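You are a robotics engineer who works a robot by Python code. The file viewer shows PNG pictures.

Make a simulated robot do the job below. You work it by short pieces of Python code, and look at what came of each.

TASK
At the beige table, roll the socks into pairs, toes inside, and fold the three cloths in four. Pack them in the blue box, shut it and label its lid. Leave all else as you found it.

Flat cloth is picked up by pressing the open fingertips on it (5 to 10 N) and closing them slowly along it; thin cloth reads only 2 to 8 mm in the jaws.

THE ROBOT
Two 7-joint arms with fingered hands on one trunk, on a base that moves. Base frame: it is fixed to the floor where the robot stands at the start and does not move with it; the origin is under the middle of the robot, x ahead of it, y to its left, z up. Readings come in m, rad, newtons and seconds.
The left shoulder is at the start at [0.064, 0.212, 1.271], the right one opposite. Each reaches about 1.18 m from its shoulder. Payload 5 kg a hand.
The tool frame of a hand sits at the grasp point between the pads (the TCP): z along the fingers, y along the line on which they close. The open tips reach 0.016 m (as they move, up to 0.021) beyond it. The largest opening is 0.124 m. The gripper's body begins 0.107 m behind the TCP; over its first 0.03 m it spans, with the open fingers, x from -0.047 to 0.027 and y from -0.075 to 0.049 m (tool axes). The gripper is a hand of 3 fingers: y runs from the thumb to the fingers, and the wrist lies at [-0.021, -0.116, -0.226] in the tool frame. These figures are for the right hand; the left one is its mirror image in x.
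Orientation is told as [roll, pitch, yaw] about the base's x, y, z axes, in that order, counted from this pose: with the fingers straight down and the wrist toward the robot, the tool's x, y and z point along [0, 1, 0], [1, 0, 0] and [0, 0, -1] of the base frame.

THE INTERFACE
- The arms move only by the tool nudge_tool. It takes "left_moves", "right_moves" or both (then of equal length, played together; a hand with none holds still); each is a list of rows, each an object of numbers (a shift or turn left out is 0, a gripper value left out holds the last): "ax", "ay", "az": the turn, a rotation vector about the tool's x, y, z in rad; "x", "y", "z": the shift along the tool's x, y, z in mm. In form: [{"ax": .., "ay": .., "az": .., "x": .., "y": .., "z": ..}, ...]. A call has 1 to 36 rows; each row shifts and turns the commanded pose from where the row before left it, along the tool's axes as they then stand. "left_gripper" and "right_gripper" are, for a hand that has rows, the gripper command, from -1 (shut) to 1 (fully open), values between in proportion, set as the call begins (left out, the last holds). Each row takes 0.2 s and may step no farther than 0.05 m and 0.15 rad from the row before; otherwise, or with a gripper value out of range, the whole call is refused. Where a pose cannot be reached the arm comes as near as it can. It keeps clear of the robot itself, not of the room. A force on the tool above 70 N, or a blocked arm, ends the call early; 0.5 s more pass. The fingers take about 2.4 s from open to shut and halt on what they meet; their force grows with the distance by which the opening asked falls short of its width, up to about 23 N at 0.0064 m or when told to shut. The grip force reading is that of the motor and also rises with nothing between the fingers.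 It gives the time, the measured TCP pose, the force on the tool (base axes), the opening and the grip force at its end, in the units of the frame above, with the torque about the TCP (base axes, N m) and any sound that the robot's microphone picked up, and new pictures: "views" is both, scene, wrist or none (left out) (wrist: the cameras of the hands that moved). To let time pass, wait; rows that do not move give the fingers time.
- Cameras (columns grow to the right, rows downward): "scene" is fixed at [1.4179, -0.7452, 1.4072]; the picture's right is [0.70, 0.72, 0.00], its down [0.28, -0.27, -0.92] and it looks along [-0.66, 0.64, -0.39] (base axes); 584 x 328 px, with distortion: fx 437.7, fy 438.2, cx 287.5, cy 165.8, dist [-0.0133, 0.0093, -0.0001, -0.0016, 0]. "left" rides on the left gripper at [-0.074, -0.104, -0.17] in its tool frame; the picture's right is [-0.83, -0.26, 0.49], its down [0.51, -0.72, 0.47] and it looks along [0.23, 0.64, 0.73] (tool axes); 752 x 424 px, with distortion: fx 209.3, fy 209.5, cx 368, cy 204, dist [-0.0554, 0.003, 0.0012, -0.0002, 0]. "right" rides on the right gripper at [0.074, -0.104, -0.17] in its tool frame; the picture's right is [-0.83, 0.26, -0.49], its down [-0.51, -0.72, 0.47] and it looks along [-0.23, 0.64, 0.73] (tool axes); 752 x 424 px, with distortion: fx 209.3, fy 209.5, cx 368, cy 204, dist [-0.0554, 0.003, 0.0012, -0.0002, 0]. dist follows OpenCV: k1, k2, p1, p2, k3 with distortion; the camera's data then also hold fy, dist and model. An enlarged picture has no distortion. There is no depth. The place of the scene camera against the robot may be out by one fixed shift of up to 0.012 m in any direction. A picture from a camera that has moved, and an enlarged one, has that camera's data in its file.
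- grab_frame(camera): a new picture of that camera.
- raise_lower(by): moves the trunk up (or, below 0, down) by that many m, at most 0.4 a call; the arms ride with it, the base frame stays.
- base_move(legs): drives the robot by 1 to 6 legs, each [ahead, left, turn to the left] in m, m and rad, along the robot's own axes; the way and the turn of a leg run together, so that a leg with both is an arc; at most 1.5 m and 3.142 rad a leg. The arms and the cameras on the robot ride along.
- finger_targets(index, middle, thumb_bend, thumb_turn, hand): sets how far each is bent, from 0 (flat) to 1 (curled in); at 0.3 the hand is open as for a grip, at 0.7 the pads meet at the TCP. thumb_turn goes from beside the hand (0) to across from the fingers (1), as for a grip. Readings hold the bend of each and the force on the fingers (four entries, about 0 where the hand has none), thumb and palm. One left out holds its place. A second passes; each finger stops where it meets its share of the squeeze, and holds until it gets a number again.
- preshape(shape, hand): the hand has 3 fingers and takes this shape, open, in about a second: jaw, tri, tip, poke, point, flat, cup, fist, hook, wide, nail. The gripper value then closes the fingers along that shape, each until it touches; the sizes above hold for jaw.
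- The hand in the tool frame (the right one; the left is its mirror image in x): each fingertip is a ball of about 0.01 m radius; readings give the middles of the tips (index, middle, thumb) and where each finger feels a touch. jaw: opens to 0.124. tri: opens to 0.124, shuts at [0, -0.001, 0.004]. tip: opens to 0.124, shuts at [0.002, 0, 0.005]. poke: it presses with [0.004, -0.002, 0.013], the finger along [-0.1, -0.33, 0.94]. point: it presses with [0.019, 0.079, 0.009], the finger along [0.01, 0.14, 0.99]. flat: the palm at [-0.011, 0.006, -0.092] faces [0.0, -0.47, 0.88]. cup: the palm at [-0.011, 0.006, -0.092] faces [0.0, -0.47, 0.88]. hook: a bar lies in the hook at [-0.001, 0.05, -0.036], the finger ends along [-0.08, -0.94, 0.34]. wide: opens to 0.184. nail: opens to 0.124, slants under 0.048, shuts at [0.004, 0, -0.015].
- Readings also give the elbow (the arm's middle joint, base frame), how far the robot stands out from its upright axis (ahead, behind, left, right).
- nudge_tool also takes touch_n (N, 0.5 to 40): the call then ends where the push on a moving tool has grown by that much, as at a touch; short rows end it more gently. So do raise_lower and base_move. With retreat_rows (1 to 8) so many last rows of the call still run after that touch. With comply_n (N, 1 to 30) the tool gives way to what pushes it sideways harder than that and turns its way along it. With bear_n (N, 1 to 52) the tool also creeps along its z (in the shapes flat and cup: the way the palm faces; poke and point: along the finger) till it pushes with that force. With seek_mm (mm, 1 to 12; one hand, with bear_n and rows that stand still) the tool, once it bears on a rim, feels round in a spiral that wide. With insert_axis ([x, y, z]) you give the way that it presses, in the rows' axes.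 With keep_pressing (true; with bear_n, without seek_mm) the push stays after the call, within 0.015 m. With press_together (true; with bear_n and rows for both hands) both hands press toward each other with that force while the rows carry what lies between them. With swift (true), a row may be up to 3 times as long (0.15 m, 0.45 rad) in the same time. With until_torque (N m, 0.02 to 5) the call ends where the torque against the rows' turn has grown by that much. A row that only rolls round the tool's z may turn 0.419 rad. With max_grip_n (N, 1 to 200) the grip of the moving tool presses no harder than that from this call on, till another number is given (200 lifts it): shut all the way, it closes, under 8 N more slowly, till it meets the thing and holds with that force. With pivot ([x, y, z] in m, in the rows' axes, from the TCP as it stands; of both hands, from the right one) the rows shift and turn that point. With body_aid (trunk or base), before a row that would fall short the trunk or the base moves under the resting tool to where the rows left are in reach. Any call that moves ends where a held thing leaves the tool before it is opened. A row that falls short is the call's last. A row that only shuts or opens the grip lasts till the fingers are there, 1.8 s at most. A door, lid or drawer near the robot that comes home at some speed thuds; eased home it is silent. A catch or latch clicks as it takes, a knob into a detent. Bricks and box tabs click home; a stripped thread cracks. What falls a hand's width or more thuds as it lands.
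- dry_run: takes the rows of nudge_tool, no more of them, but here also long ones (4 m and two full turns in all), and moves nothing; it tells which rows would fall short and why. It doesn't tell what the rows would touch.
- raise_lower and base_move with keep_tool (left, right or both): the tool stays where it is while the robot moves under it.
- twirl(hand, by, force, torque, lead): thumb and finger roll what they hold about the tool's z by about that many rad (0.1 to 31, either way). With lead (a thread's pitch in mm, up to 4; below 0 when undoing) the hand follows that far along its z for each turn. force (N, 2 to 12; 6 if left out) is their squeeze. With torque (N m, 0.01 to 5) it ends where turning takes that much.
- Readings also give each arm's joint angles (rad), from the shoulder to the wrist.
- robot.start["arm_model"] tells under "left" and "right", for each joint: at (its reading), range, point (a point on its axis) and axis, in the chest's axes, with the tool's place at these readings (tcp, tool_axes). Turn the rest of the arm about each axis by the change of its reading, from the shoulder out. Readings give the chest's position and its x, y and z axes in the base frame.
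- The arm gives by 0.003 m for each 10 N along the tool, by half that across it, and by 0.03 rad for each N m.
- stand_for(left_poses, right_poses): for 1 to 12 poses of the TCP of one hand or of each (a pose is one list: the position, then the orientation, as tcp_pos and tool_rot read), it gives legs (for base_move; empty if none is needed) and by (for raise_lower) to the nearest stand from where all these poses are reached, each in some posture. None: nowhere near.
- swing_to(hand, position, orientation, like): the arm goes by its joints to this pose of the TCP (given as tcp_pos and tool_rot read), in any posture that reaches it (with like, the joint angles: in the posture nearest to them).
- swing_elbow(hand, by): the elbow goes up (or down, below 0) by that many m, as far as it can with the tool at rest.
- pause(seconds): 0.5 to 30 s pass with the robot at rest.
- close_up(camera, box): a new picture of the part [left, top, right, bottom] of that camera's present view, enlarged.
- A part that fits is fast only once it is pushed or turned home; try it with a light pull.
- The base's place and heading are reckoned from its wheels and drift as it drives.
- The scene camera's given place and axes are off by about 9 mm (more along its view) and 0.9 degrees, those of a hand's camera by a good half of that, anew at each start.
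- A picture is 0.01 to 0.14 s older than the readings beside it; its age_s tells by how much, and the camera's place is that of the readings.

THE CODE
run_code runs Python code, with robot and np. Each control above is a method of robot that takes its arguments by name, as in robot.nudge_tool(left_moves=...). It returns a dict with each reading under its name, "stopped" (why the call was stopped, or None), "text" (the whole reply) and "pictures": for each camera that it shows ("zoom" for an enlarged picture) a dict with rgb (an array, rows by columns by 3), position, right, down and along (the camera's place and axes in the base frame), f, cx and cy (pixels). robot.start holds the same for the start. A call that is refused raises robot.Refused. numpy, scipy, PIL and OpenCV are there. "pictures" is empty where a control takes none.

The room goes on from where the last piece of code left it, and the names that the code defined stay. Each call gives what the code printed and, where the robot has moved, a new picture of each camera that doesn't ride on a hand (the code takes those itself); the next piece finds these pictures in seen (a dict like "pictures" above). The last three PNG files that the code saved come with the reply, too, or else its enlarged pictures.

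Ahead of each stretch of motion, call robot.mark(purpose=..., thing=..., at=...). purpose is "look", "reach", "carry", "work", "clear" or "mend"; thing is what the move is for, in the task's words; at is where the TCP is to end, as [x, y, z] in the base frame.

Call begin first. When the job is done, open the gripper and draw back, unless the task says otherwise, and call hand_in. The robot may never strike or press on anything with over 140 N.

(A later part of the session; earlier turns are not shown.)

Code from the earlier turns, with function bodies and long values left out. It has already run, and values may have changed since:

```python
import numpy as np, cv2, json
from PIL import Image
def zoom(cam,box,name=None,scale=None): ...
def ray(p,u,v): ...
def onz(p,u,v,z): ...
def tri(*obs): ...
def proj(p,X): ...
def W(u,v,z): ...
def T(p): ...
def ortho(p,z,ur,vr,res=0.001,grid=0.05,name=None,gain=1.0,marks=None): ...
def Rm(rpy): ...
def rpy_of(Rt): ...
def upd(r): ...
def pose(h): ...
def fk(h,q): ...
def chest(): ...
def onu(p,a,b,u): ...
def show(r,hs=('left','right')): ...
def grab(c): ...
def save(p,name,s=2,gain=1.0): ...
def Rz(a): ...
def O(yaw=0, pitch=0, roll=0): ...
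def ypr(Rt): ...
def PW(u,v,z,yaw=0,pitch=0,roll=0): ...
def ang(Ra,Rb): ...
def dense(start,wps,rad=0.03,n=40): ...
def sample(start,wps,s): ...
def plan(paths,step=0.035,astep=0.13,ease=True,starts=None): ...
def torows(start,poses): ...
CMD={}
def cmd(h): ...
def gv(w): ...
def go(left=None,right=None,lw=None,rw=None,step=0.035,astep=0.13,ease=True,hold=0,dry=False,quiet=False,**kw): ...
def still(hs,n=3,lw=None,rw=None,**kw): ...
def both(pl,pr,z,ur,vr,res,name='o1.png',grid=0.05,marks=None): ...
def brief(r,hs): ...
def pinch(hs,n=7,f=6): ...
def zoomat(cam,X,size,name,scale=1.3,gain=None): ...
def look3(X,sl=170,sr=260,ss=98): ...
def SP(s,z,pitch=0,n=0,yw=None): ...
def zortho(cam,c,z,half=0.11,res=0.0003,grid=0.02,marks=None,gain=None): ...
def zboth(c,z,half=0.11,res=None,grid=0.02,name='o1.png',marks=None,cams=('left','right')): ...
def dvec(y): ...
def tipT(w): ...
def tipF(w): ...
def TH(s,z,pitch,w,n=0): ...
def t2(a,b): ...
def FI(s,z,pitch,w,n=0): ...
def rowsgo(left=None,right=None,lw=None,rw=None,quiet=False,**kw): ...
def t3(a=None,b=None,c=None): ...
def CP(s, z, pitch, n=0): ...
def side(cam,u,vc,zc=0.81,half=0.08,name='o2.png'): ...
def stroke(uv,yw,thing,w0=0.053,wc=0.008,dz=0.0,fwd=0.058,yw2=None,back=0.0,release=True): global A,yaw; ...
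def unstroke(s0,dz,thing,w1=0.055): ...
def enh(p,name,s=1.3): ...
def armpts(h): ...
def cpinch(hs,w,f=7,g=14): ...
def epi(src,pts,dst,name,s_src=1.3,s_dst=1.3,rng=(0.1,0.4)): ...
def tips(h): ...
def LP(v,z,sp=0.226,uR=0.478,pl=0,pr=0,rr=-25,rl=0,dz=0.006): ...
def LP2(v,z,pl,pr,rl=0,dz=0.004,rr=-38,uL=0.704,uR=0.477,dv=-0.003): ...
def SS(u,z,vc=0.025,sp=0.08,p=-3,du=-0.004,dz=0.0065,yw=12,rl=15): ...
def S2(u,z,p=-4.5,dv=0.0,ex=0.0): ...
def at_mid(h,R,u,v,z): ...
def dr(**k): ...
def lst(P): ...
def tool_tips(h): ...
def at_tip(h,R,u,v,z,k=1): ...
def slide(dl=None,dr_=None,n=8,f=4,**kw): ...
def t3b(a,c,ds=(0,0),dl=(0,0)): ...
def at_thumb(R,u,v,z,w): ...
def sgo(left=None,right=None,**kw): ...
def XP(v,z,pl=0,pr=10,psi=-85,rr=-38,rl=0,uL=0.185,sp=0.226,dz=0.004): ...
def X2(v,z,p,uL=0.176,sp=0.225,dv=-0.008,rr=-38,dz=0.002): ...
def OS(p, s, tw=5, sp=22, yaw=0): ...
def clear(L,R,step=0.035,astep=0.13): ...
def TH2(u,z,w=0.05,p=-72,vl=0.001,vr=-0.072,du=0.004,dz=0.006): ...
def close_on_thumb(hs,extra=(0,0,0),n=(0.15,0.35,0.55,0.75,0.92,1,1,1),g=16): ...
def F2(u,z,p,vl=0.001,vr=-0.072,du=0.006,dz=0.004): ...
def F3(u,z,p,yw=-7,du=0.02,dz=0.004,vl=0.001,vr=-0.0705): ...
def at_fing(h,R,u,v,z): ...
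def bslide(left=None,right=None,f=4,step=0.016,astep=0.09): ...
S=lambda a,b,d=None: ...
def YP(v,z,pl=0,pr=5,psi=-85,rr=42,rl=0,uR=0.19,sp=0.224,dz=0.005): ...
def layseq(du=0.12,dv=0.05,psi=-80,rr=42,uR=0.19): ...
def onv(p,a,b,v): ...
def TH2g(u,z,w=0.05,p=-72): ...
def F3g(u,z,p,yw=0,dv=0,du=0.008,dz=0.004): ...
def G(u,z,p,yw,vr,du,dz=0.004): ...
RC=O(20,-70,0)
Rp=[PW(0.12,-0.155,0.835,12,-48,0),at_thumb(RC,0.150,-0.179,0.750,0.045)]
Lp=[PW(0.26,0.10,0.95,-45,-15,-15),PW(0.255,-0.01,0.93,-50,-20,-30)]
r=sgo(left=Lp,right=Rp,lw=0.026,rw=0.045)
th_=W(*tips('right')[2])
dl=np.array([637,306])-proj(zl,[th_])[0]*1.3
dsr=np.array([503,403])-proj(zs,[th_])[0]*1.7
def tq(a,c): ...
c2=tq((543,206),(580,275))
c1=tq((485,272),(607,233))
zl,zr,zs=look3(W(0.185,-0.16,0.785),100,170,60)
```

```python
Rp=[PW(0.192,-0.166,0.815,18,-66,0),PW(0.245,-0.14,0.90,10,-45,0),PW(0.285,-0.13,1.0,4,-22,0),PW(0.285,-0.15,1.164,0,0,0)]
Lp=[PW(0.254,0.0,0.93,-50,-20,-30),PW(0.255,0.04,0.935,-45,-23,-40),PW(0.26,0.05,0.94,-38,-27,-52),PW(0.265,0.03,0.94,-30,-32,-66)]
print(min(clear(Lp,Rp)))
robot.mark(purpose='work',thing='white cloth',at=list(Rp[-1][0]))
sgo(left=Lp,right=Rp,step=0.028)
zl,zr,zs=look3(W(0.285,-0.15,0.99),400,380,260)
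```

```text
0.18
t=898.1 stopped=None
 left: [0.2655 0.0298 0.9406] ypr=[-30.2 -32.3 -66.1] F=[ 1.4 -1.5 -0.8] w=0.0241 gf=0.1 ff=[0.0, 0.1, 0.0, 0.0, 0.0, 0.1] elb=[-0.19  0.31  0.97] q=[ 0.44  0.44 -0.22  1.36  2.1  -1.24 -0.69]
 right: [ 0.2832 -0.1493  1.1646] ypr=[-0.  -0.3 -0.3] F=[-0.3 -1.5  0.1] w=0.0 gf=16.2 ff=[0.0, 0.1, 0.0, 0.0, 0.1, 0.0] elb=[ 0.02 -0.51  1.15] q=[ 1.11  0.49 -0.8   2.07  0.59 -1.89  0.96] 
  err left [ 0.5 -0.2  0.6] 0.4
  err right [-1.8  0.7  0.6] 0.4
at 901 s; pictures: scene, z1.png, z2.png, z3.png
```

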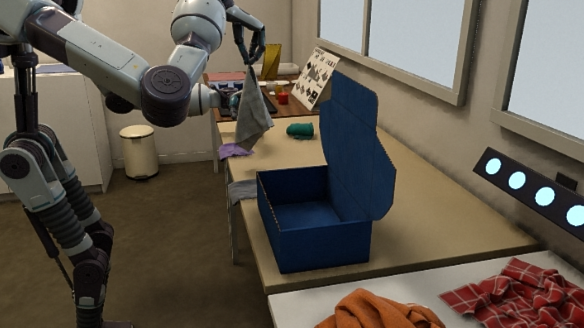

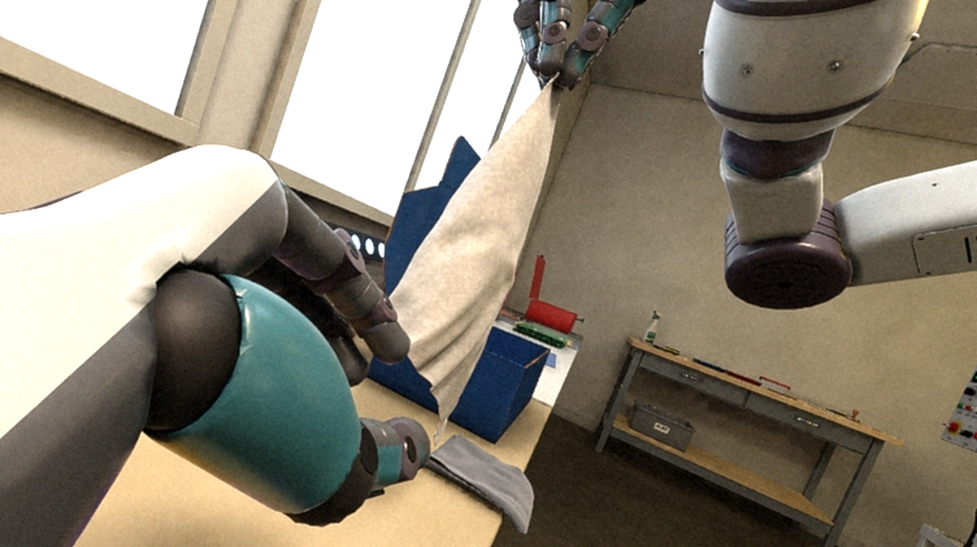

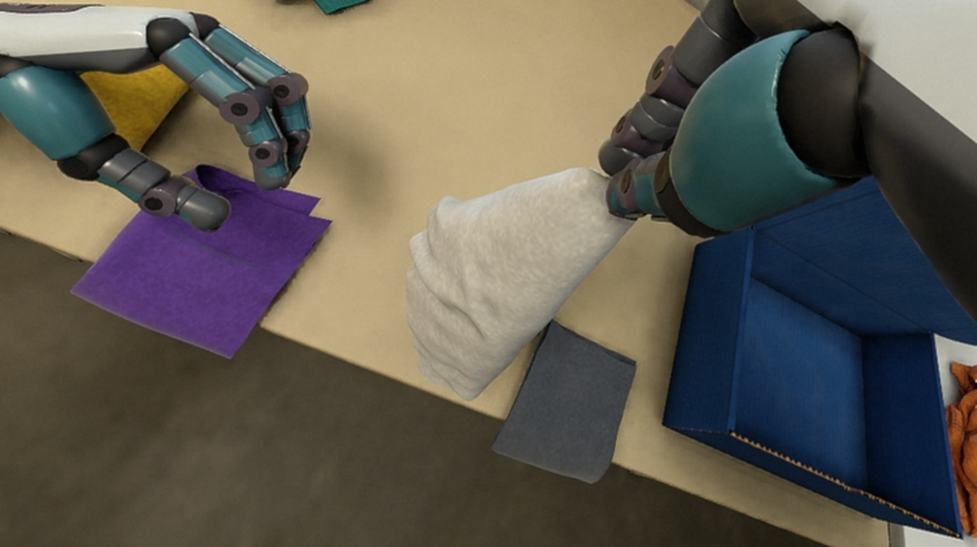

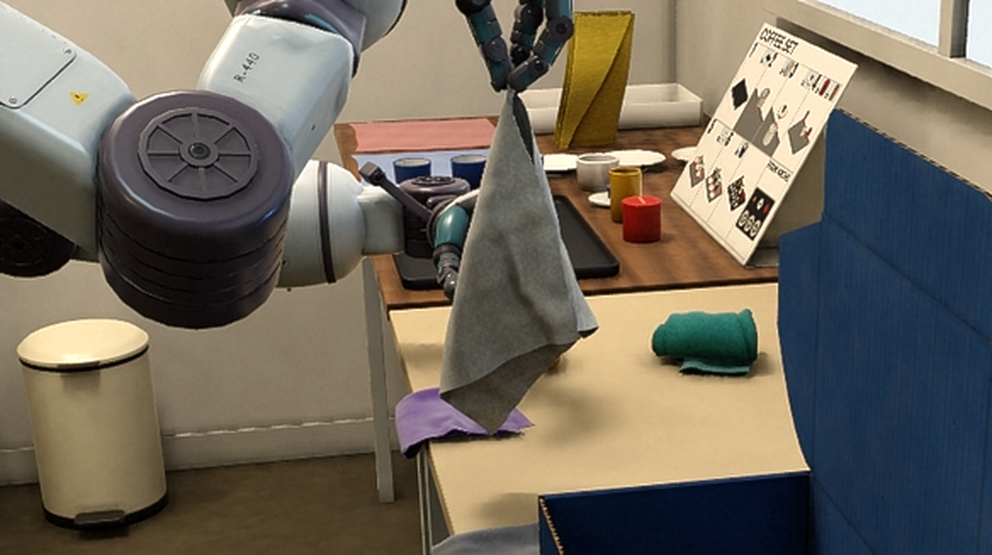

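```python
zl=zoomat('left',W(0.32,-0.14,0.96),200,'z1.png',gain=1.0)
zs2=zoomat('scene',W(0.33,-0.15,1.10),100,'z2.png',1.7,gain=1.5)
zs=zoomat('scene',W(0.335,-0.15,0.935),130,'z3.png',1.7,gain=1.5)
```

```text
at 907 s; pictures: z1.png, z2.png, z3.png
```

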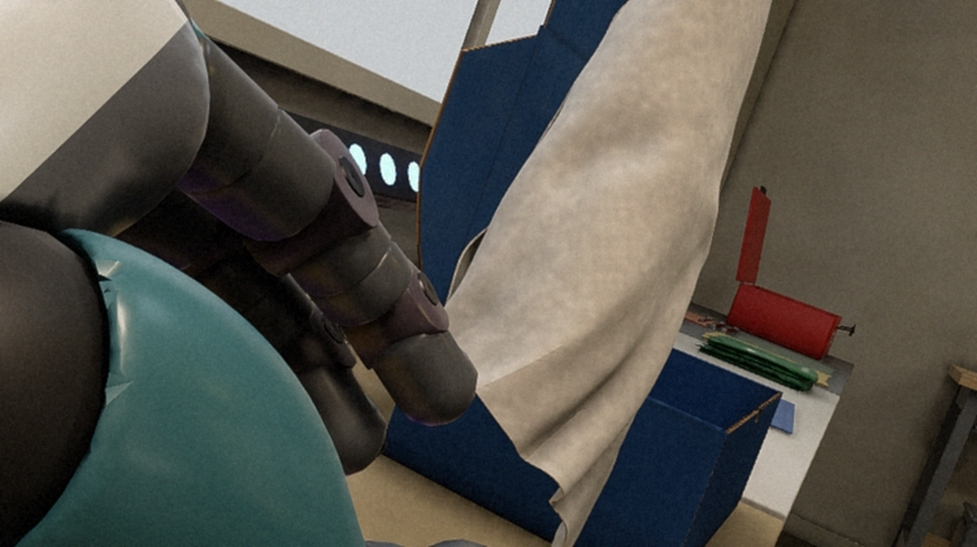

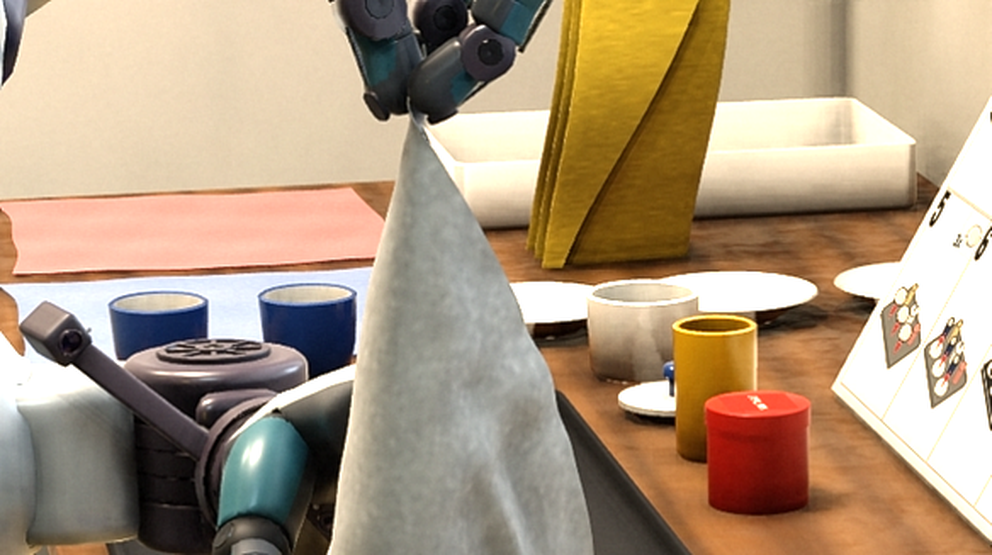

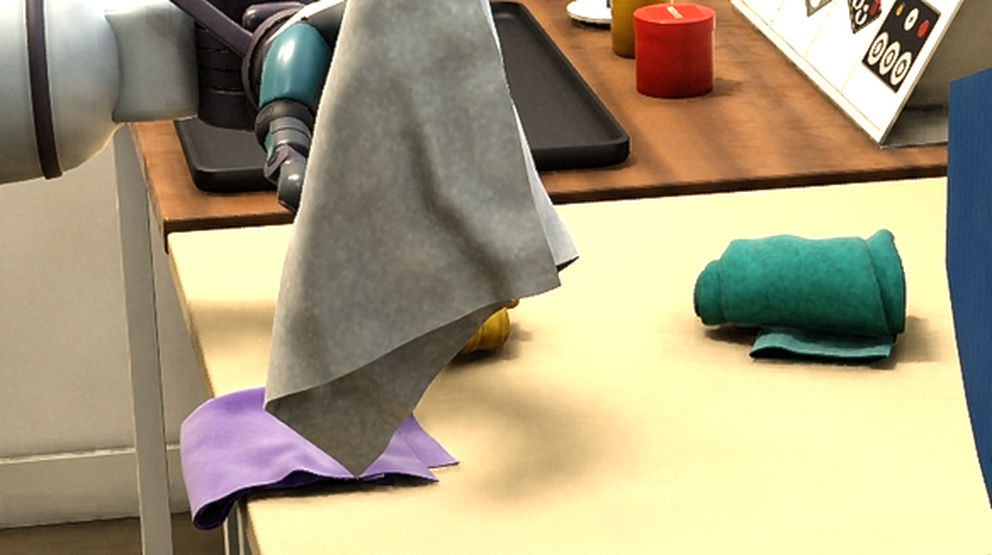

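```python
Rp=[PW(0.28,-0.185,1.164,65,0,0)]
print(dr(right=Rp))
robot.mark(purpose='work',thing='white cloth',at=list(Rp[-1][0]))
sgo(right=Rp,astep=0.09,hold=3)
zl,zr,zs=look3(W(0.30,-0.11,0.945),200,260,130)
```

```text
10 rows: every row is in reach
t=914.1 stopped=None
 right: [ 0.2801 -0.1843  1.1635] ypr=[64.8  0.   0.3] F=[-0.   1.   0.2] w=0.0 gf=16.4 ff=[0.0, 0.0, 0.1, 0.0, 0.0, 0.0] elb=[-0.01 -0.58  1.16] q=[ 1.09  0.64 -0.67  1.89  1.32 -1.51 -0.19] 
  err right [ 0.1  0.7 -0.5] 0.4
at 917 s; pictures: scene, z1.png, z2.png, z3.png
```

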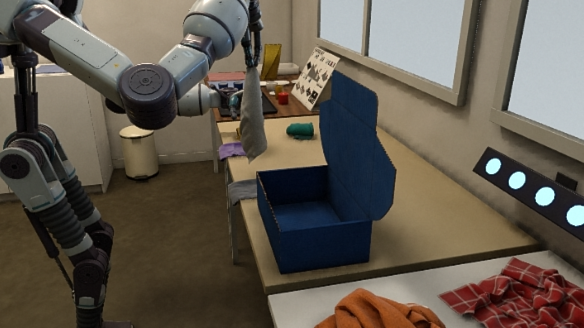

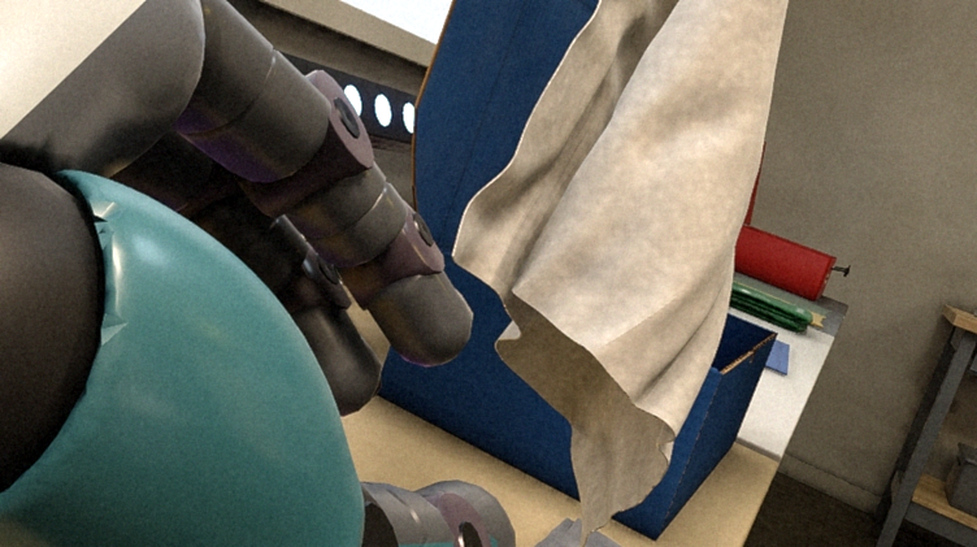

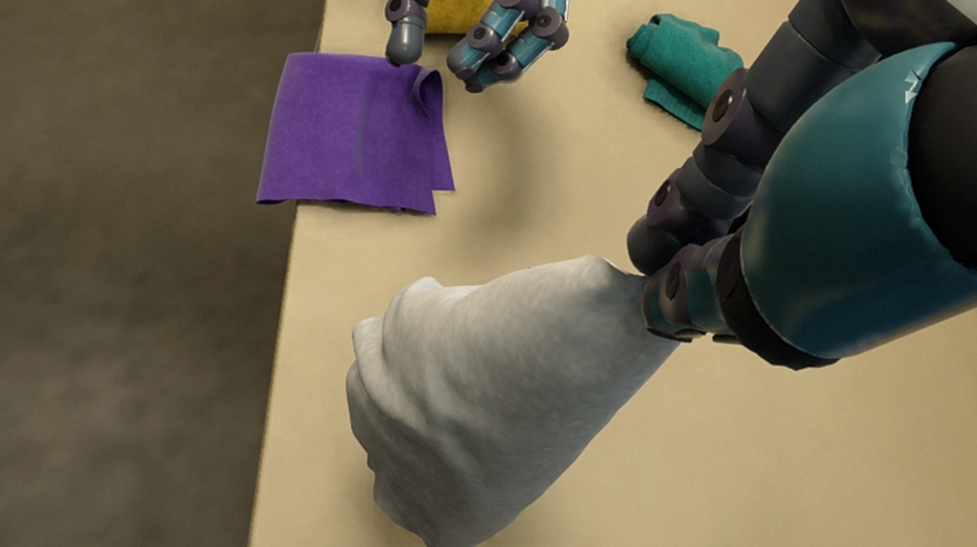

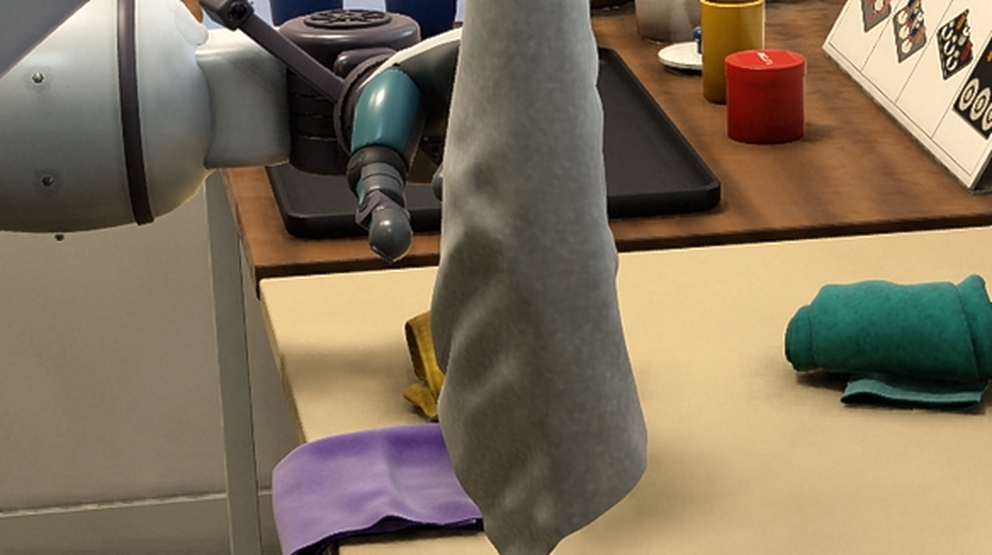

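```python
zl0=zl
for h in ('left','right'): print(h,(proj(zl,[W(*t) for t in tips(h)])*1.3).round(0).tolist())
for nm,px in [('P',(511,291)),('Q',(453,257)),('Pe_up',(560,195)),('Pe_up2',(620,100)),('Pe_low',(585,348))]:
    o=[onv(zl,(px[0]-12)/1.3,(px[1]-20)/1.3,v) for v in (-0.08,-0.10,-0.12,-0.14)]
    print(nm,[(T(x).round(3).tolist(),round(float(np.linalg.norm(x-pose('right')[0])),3)) for x in o])
epi(zl,[(511-12,291-20),(453-12,257-20)],zr,'z2.png',rng=(0.2,0.42))
epi(zl,[(511-12,291-20),(453-12,257-20)],zs,'z3.png',s_dst=1.7,rng=(0.2,0.42))
```

```text
left [[406.0, 282.0], [319.0, 330.0], [430.0, 483.0]]
right [[803.0, -221.0], [752.0, -219.0], [792.0, -207.0]]
P [([0.287, -0.08, 0.953], 0.235), ([0.294, -0.1, 0.95], 0.23), ([0.3, -0.12, 0.947], 0.227), ([0.307, -0.14, 0.944], 0.226)]
Q [([0.31, -0.08, 0.956], 0.234), ([0.318, -0.1, 0.953], 0.23), ([0.326, -0.12, 0.95], 0.228), ([0.334, -0.14, 0.947], 0.227)]
Pe_up [([0.283, -0.08, 0.987], 0.205), ([0.289, -0.1, 0.986], 0.197), ([0.296, -0.12, 0.985], 0.19), ([0.302, -0.14, 0.984], 0.186)]
Pe_up2 [([0.276, -0.08, 1.02], 0.177), ([0.281, -0.1, 1.022], 0.165), ([0.287, -0.12, 1.023], 0.154), ([0.293, -0.14, 1.025], 0.146)]
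Pe_low [([0.259, -0.08, 0.946], 0.242), ([0.263, -0.1, 0.942], 0.237), ([0.268, -0.12, 0.939], 0.234), ([0.273, -0.14, 0.935], 0.233)]
at 917 s; pictures: z2.png, z3.png
```

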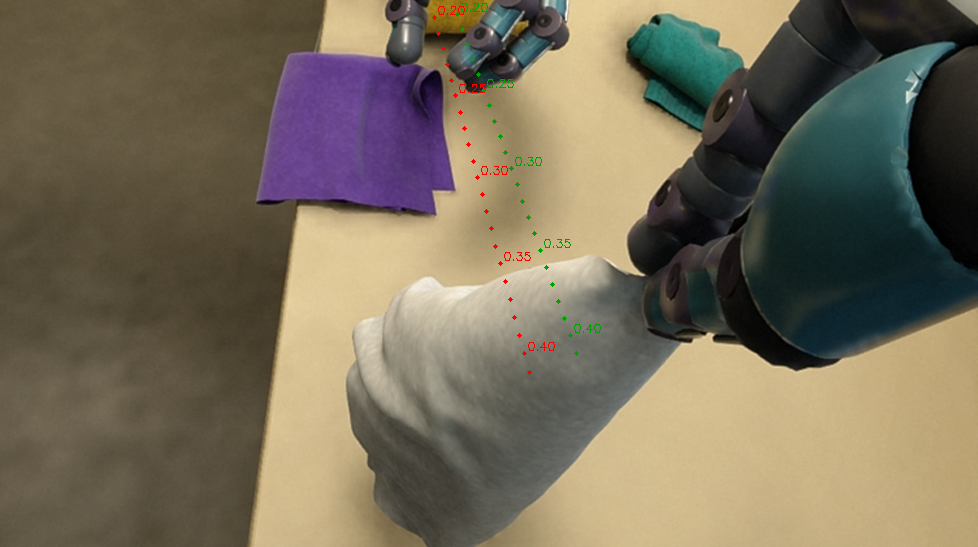

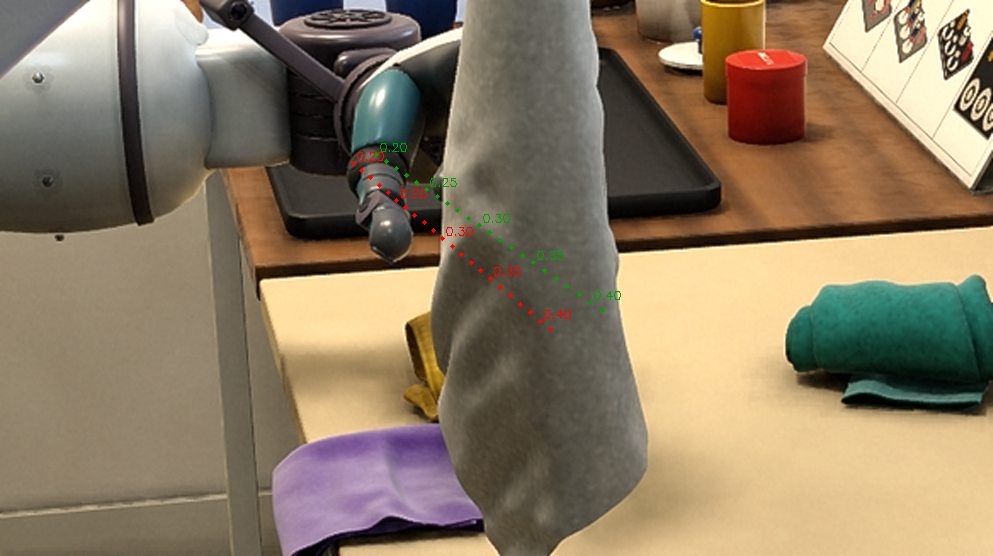

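```python
robot.mark(purpose='reach',thing='white cloth',at=list(W(0.30,-0.13,0.95)))
sgo(left=[PW(0.325,-0.035,0.945,-40,-30,-76)],step=0.025)
zl=zoomat('left',W(0.30,-0.13,0.95),200,'z1.png',gain=1.1)
for h in ('left','right'): print(h,(proj(zl,[W(*t) for t in tips(h)])*1.3).round(0).tolist())
epi(zl0,[(511,291),(453,257),(585,348),(668,425)],zl,'z2.png',rng=(0.3,0.46))
zr=zoomat('right',W(0.30,-0.11,0.945),260,'z3.png')
```

```text
t=919.3 stopped=None
 left: [ 0.3257 -0.0354  0.9453] ypr=[-39.7 -30.  -76.4] F=[ 1.3 -1.9 -0.9] w=0.0241 gf=0.0 ff=[0.1, 0.0, 0.0, 0.0, 0.0, 0.1] elb=[-0.05  0.23  1.01] q=[ 0.76  0.27 -0.34  0.88  2.13 -1.54 -0.71] 
  err left [ 0.7 -0.4  0.3] 0.4
left [[363.0, 191.0], [277.0, 240.0], [387.0, 391.0]]
right [[851.0, -250.0], [786.0, -262.0], [823.0, -239.0]]
at 922 s; pictures: scene, z1.png, z2.png, z3.png
```

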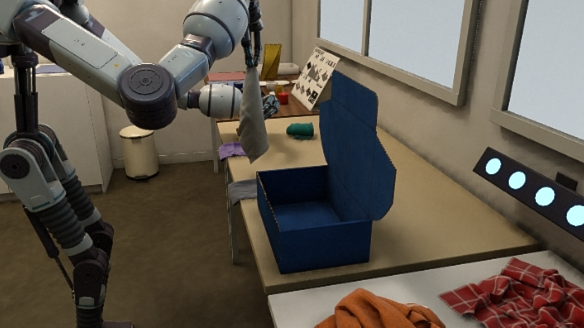

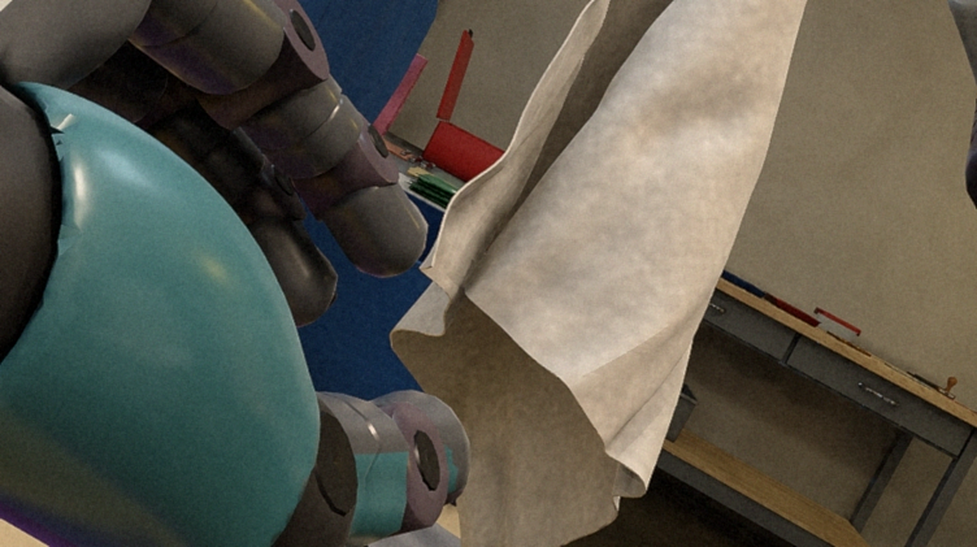

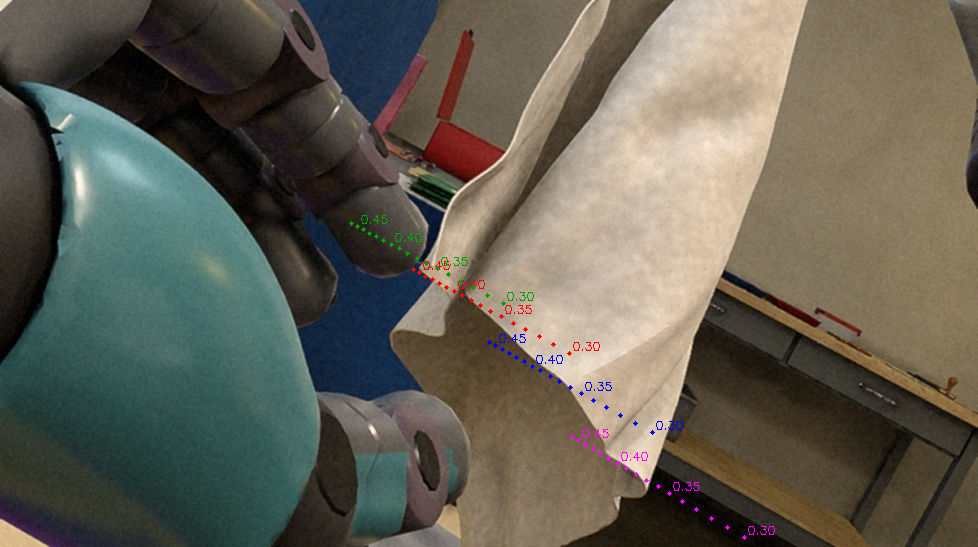

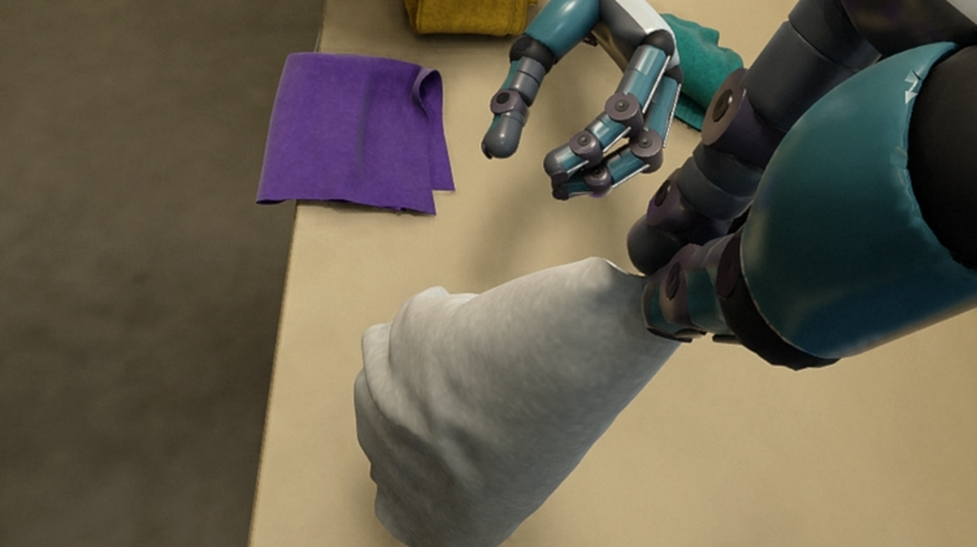

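```python
def tt(a,b,z0=None,z1=None,d=(12,20)):
    x,e=tri(((z0 or zl0),(a[0]-d[0])/1.3,(a[1]-d[1])/1.3),((z1 or zl),(b[0]-d[0])/1.3,(b[1]-d[1])/1.3)); return T(x).round(4),e
print('P',tt((511,291),(464,292)),'Q',tt((453,257),(420,267)),'k',tt((585,348),(567,384)))
import time
ims=[]
for i in range(4):
    z=zoomat('left',W(0.30,-0.13,0.95),200,None); ims.append(np.clip(z['rgb'][100:330,250:560]*1.1,0,255).astype(np.uint8)); time.sleep(0.2)
Image.fromarray(np.hstack(ims)).save('o1.png')
```

```text
P (array([ 0.3088, -0.1459,  0.9426]), [0.0002, 0.0002]) Q (array([ 0.3229, -0.1124,  0.9492]), [0.0017, 0.0017]) k (array([ 0.2699, -0.1277,  0.9368]), [0.0005, 0.0005])
at 922 s; pictures: o1.png
```

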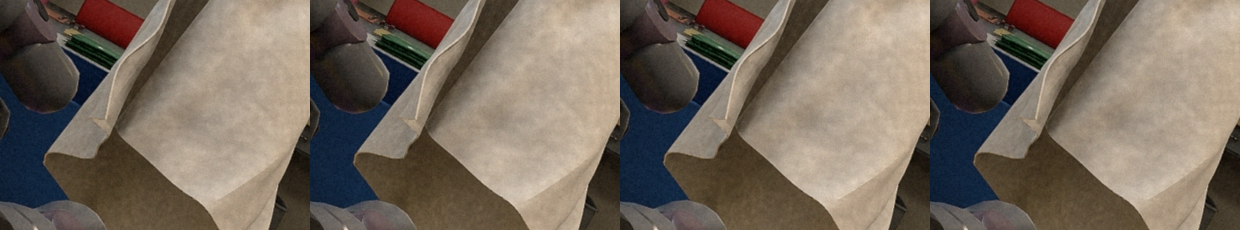

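```python
ims=[]
for i in range(4):
    upd(robot.pause(seconds=0.7 if i else 3))
    z=zoomat('left',W(0.30,-0.13,0.95),200,None); ims.append(np.clip(z['rgb'][100:330,250:560]*1.1,0,255).astype(np.uint8))
Image.fromarray(np.hstack(ims)).save('o1.png')
zl=zoomat('left',W(0.30,-0.13,0.96),200,'z1.png',gain=1.1)
zr=zoomat('right',W(0.30,-0.11,0.945),200,'z3.png')
```

```text
at 928 s; pictures: scene, o1.png, z1.png, z3.png
```

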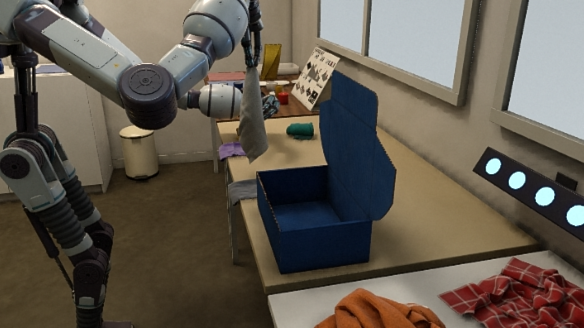

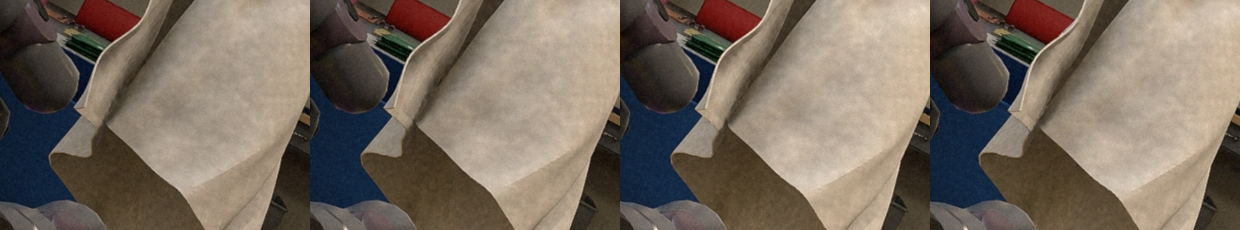

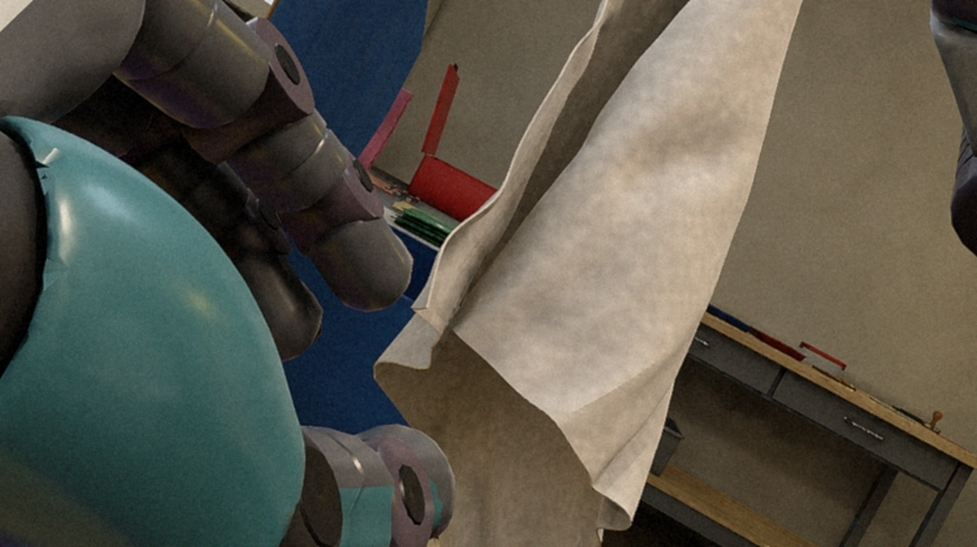

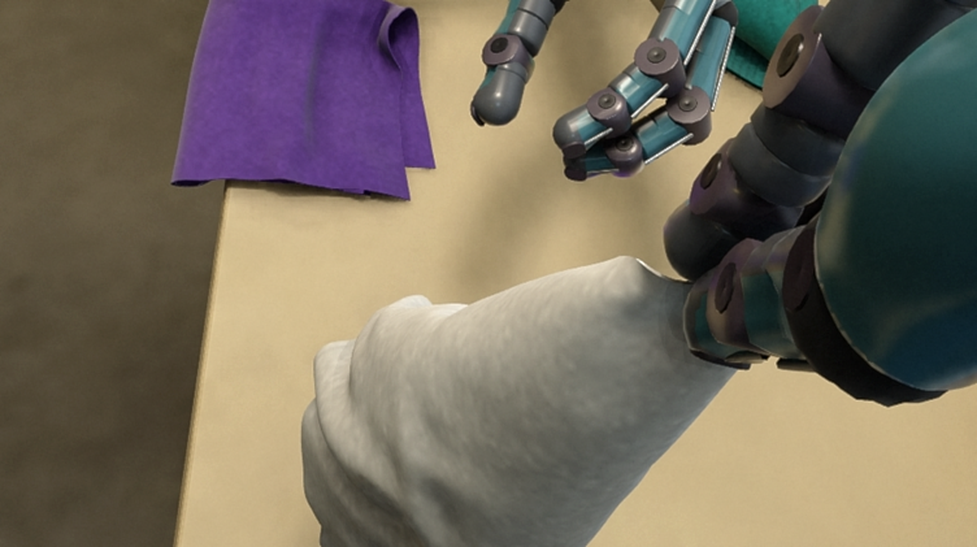

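```python
zl1=zl
o,d=ray(zl,430/1.3,305/1.3)
zz=zoomat('left',o+d*0.27,64,'z1.png',gain=1.2)
```

```text
at 928 s; pictures: z1.png
```

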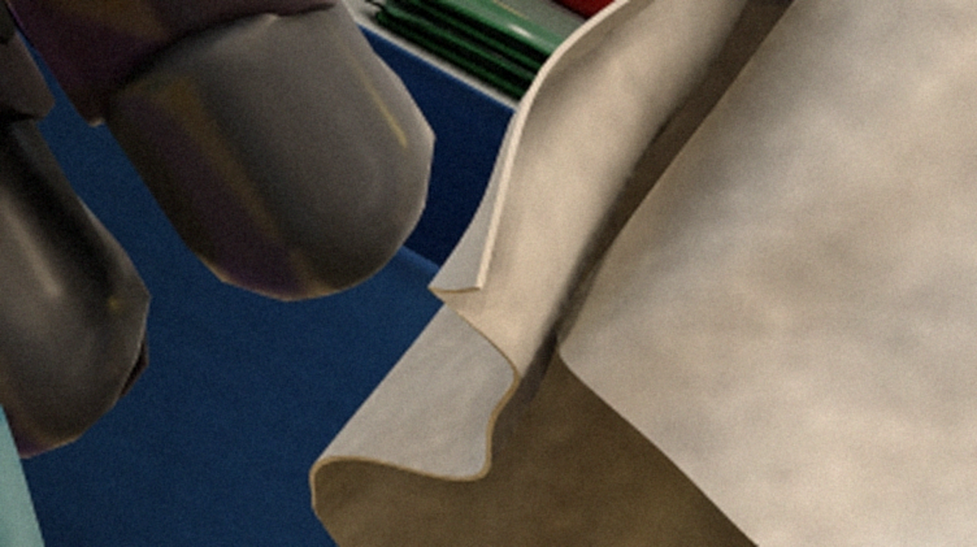

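```python
zz0=zz
# own-finger offset in this enlargement
print((proj(zz,[W(*t) for t in tips('left')])*1.3).round(0))
o,d0=ray(zz,482/1.3,288/1.3); _,d1=ray(zz,520/1.3,115/1.3)
n=np.cross(d0,d1); n/=np.linalg.norm(n); print('cam',T(o),'ray',T(d0),'normal',T(n))
for t in (0.24,0.26,0.28,0.30): print(t,T(o+d0*t),np.linalg.norm(o+d0*t-pose('right')[0]))
Rl=pose('left')[1]; print('x',T(Rl[:,0]),'y',T(Rl[:,1]),'z',T(Rl[:,2]))
for ypr_ in [(-25,-35,-78),(-10,-20,-75),(0,-20,-75),(10,-20,-75),(0,-10,-75)]:
    Rl=O(*ypr_); print(ypr_,'x',T(Rl[:,0]).round(2),'y',T(Rl[:,1]).round(2),'z',T(Rl[:,2]).round(2), dr(left=[(W(0.32,-0.08,0.95),Rl),(W(0.322,-0.125,0.955),Rl)])[:100])
```

```text
[[228.  36.]
 [-44. 189.]
 [303. 666.]]
cam [0.3069 0.1722 0.9891] ray [ 0.0127 -0.9885 -0.1505] normal [-0.9623 -0.053   0.2668]
0.24 [ 0.3099 -0.0651  0.953 ] 0.24363144560761205
0.26 [ 0.3102 -0.0848  0.95  ] 0.23733480338176152
0.28 [ 0.3104 -0.1046  0.947 ] 0.23259264069111038
0.3 [ 0.3107 -0.1244  0.9439] 0.22950133792871125
x [ 0.5262 -0.1267 -0.8408] y [ 0.6664 -0.5528  0.5003] z [-0.5282 -0.8236 -0.2065]
(-25, -35, -78) x [ 0.6  -0.05 -0.8 ] y [ 0.74 -0.35  0.57] z [-0.31 -0.94 -0.17] 5 rows: every row is in reach
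(-10, -20, -75) x [ 0.37  0.2  -0.91] y [ 0.93 -0.16  0.34] z [-0.08 -0.97 -0.24] 7 rows: every row is in reach
(0, -20, -75) x [ 0.33  0.26 -0.91] y [0.94 0.   0.34] z [ 0.09 -0.97 -0.24] 8 rows: every row is in reach
(10, -20, -75) x [ 0.28  0.31 -0.91] y [0.93 0.16 0.34] z [ 0.25 -0.94 -0.24] 10 rows: every row is in reach
(0, -10, -75) x [ 0.17  0.26 -0.95] y [0.98 0.   0.17] z [ 0.04 -0.97 -0.25] 9 rows: every row is in reach
at 928 s; pictures: scene
```

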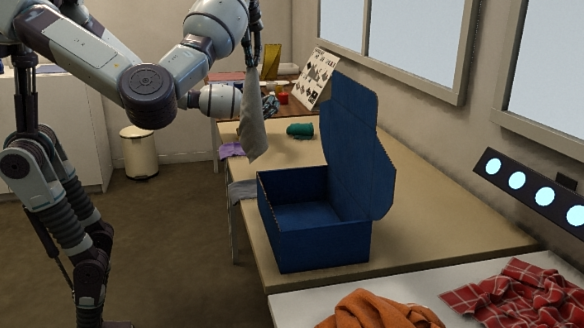

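```python
RQ=O(-3,-3,-75)
sgo(left=[(W(0.314,-0.072,0.962),RQ)],step=0.02,astep=0.1,hold=2)
zl=zoomat('left',W(0.312,-0.10,0.95),130,'z1.png',gain=1.2)
print((proj(zl,[W(*t) for t in tips('left')])*1.3).round(0))
epi(zz0,[(482,288),(430,290),(520,115),(560,352)],zl,'z2.png',rng=(0.24,0.34))
zr=zoomat('right',W(0.30,-0.10,0.95),160,'z3.png')
```

```text
t=930.0 stopped=None
 left: [ 0.314  -0.0716  0.962 ] ypr=[ -3.   -3.1 -75.1] F=[ 1.7 -2.1 -0.6] w=0.0241 gf=0.0 ff=[0.0, 0.0, 0.0, 0.1, 0.0, 0.0] elb=[-0.19  0.34  0.98] q=[ 0.44  0.54 -0.5   1.66  1.66 -0.55  0.3 ] 
  err left [-0.   0.4  0. ] 0.1
[[431.  39.]
 [297. 115.]
 [469. 350.]]
at 931 s; pictures: scene, z1.png, z2.png, z3.png
```

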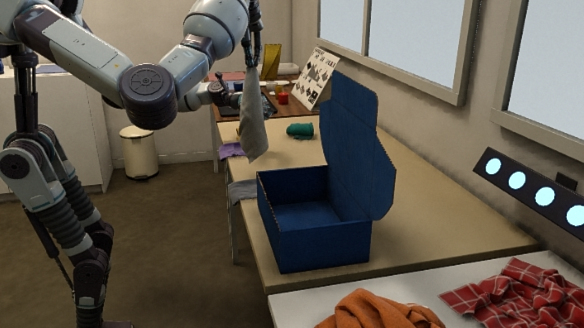

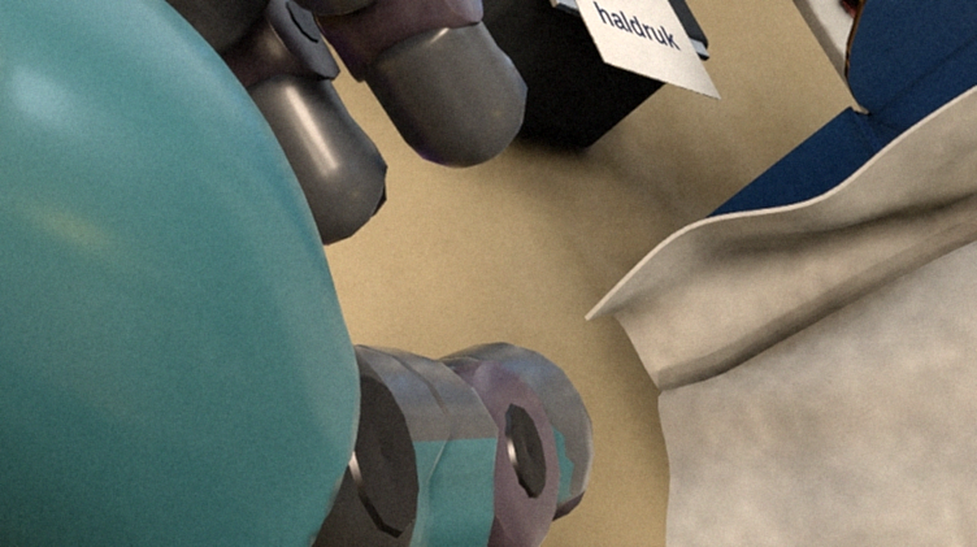

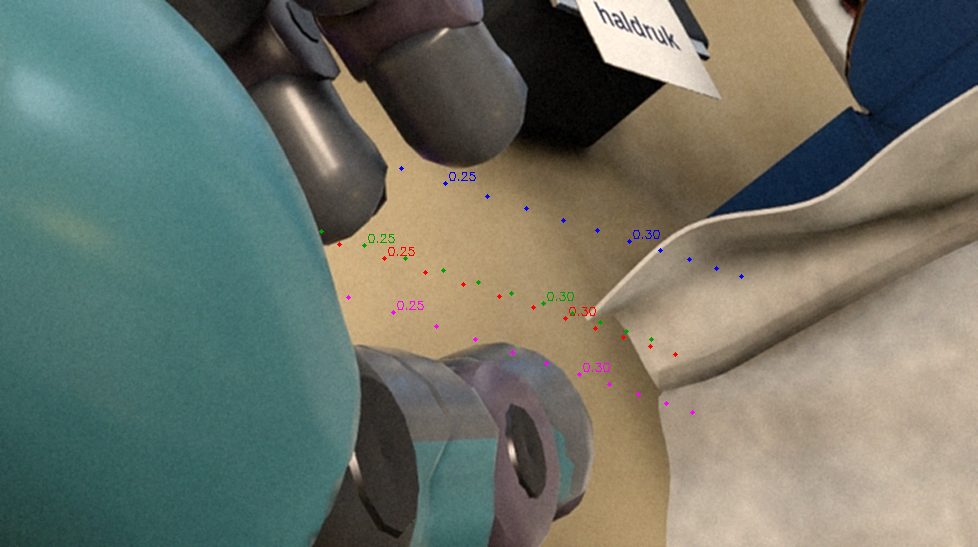

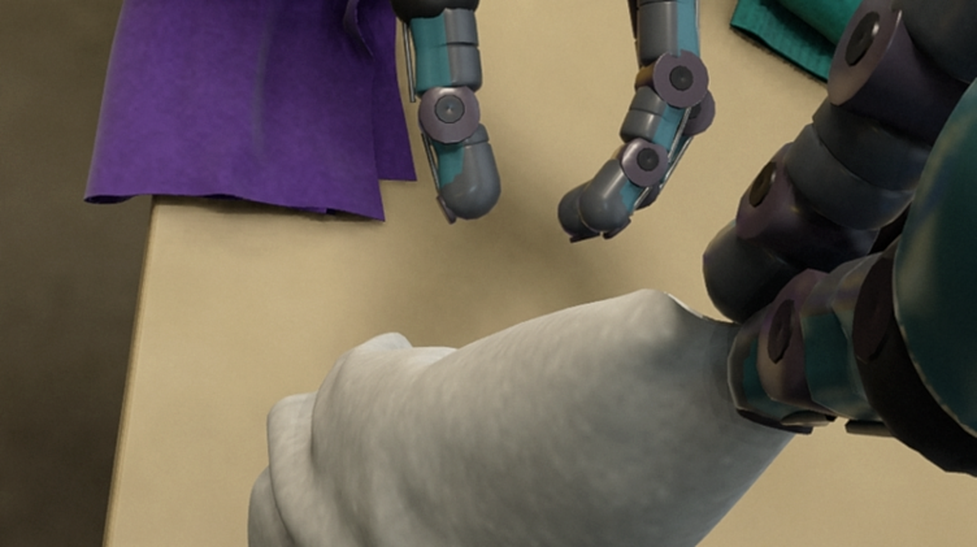

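```python
def offL(z): 
    s=z['f']/209.3; return np.array([4.8,8.6])*s
def tv(z0,a,z1,b):
    A=np.array(a)/1.3-offL(z0); B=np.array(b)/1.3-offL(z1)
    x,e=tri((z0,*A),(z1,*B)); return x,e
p,Rl=pose('left')
pts={}
for nm,a,b in [('Q',(482,288),(587,319)),('bend',(430,290),(612,314)),('up',(520,115),(665,243)),('P',(560,352),(660,398))]:
    x,e=tv(zz0,a,zl,b); pts[nm]=x; print(nm,T(x).round(4),e,'tool',(Rl.T@(x-p)).round(4),np.linalg.norm(x-pose('right')[0]).round(3))
print(tool_tips('left'))
```

```text
Q [ 0.3205 -0.121   0.9501] [0.0022, 0.0022] tool [-0.0007  0.0085  0.0505] 0.226
bend [ 0.326  -0.1359  0.9458] [0.0018, 0.0018] tool [0.     0.0145 0.0658] 0.228
up [ 0.3256 -0.1272  0.9657] [0.002, 0.002] tool [-0.017   0.0147  0.0524] 0.211
P [ 0.3114 -0.1405  0.9455] [0.0027, 0.0027] tool [-0.0018  0.0001  0.0709] 0.225
[[-0.008   0.0231  0.005 ]
 [ 0.0157  0.0229  0.0042]
 [-0.0002 -0.023   0.0037]]
at 931 s; pictures: none, as the robot has not moved
```

```python
p,Rl=pose('left')
tg=p+Rl@np.array([-0.013,0.016,0.058]); mid=p+Rl@np.array([-0.012,0.016,0.022])
zprev=zl
sgo(left=[(mid,Rl),(tg,Rl)],step=0.012,hold=1)
zl=zoomat('left',tg,110,'z1.png',gain=1.2)
print((proj(zl,[W(*t) for t in tips('left')])+offL(zl))*1.3, (proj(zl,list(pts.values()))+offL(zl))*1.3)
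zr=zoomat('right',tg,130,'z3.png')
```

```text
t=932.9 stopped=None
 left: [ 0.327  -0.132   0.9603] ypr=[ -3.1  -3.1 -75.2] F=[ 1.8 -2.  -0.7] w=0.0241 gf=0.0 ff=[0.1, 0.0, 0.0, 0.0, 0.0, 0.0] elb=[-0.17  0.31  0.97] q=[ 0.5   0.46 -0.57  1.63  1.54 -0.5   0.39] 
  err left [ 0.  -0.3 -0.2] 0.2
[[560.642  176.8685]
 [401.7024 266.5925]
 [605.2399 545.5192]] [[422.3688 439.5256]
 [477.8477 434.9529]
 [539.413  328.9707]
 [542.7754 550.6145]]
at 934 s; pictures: scene, z1.png, z3.png
```

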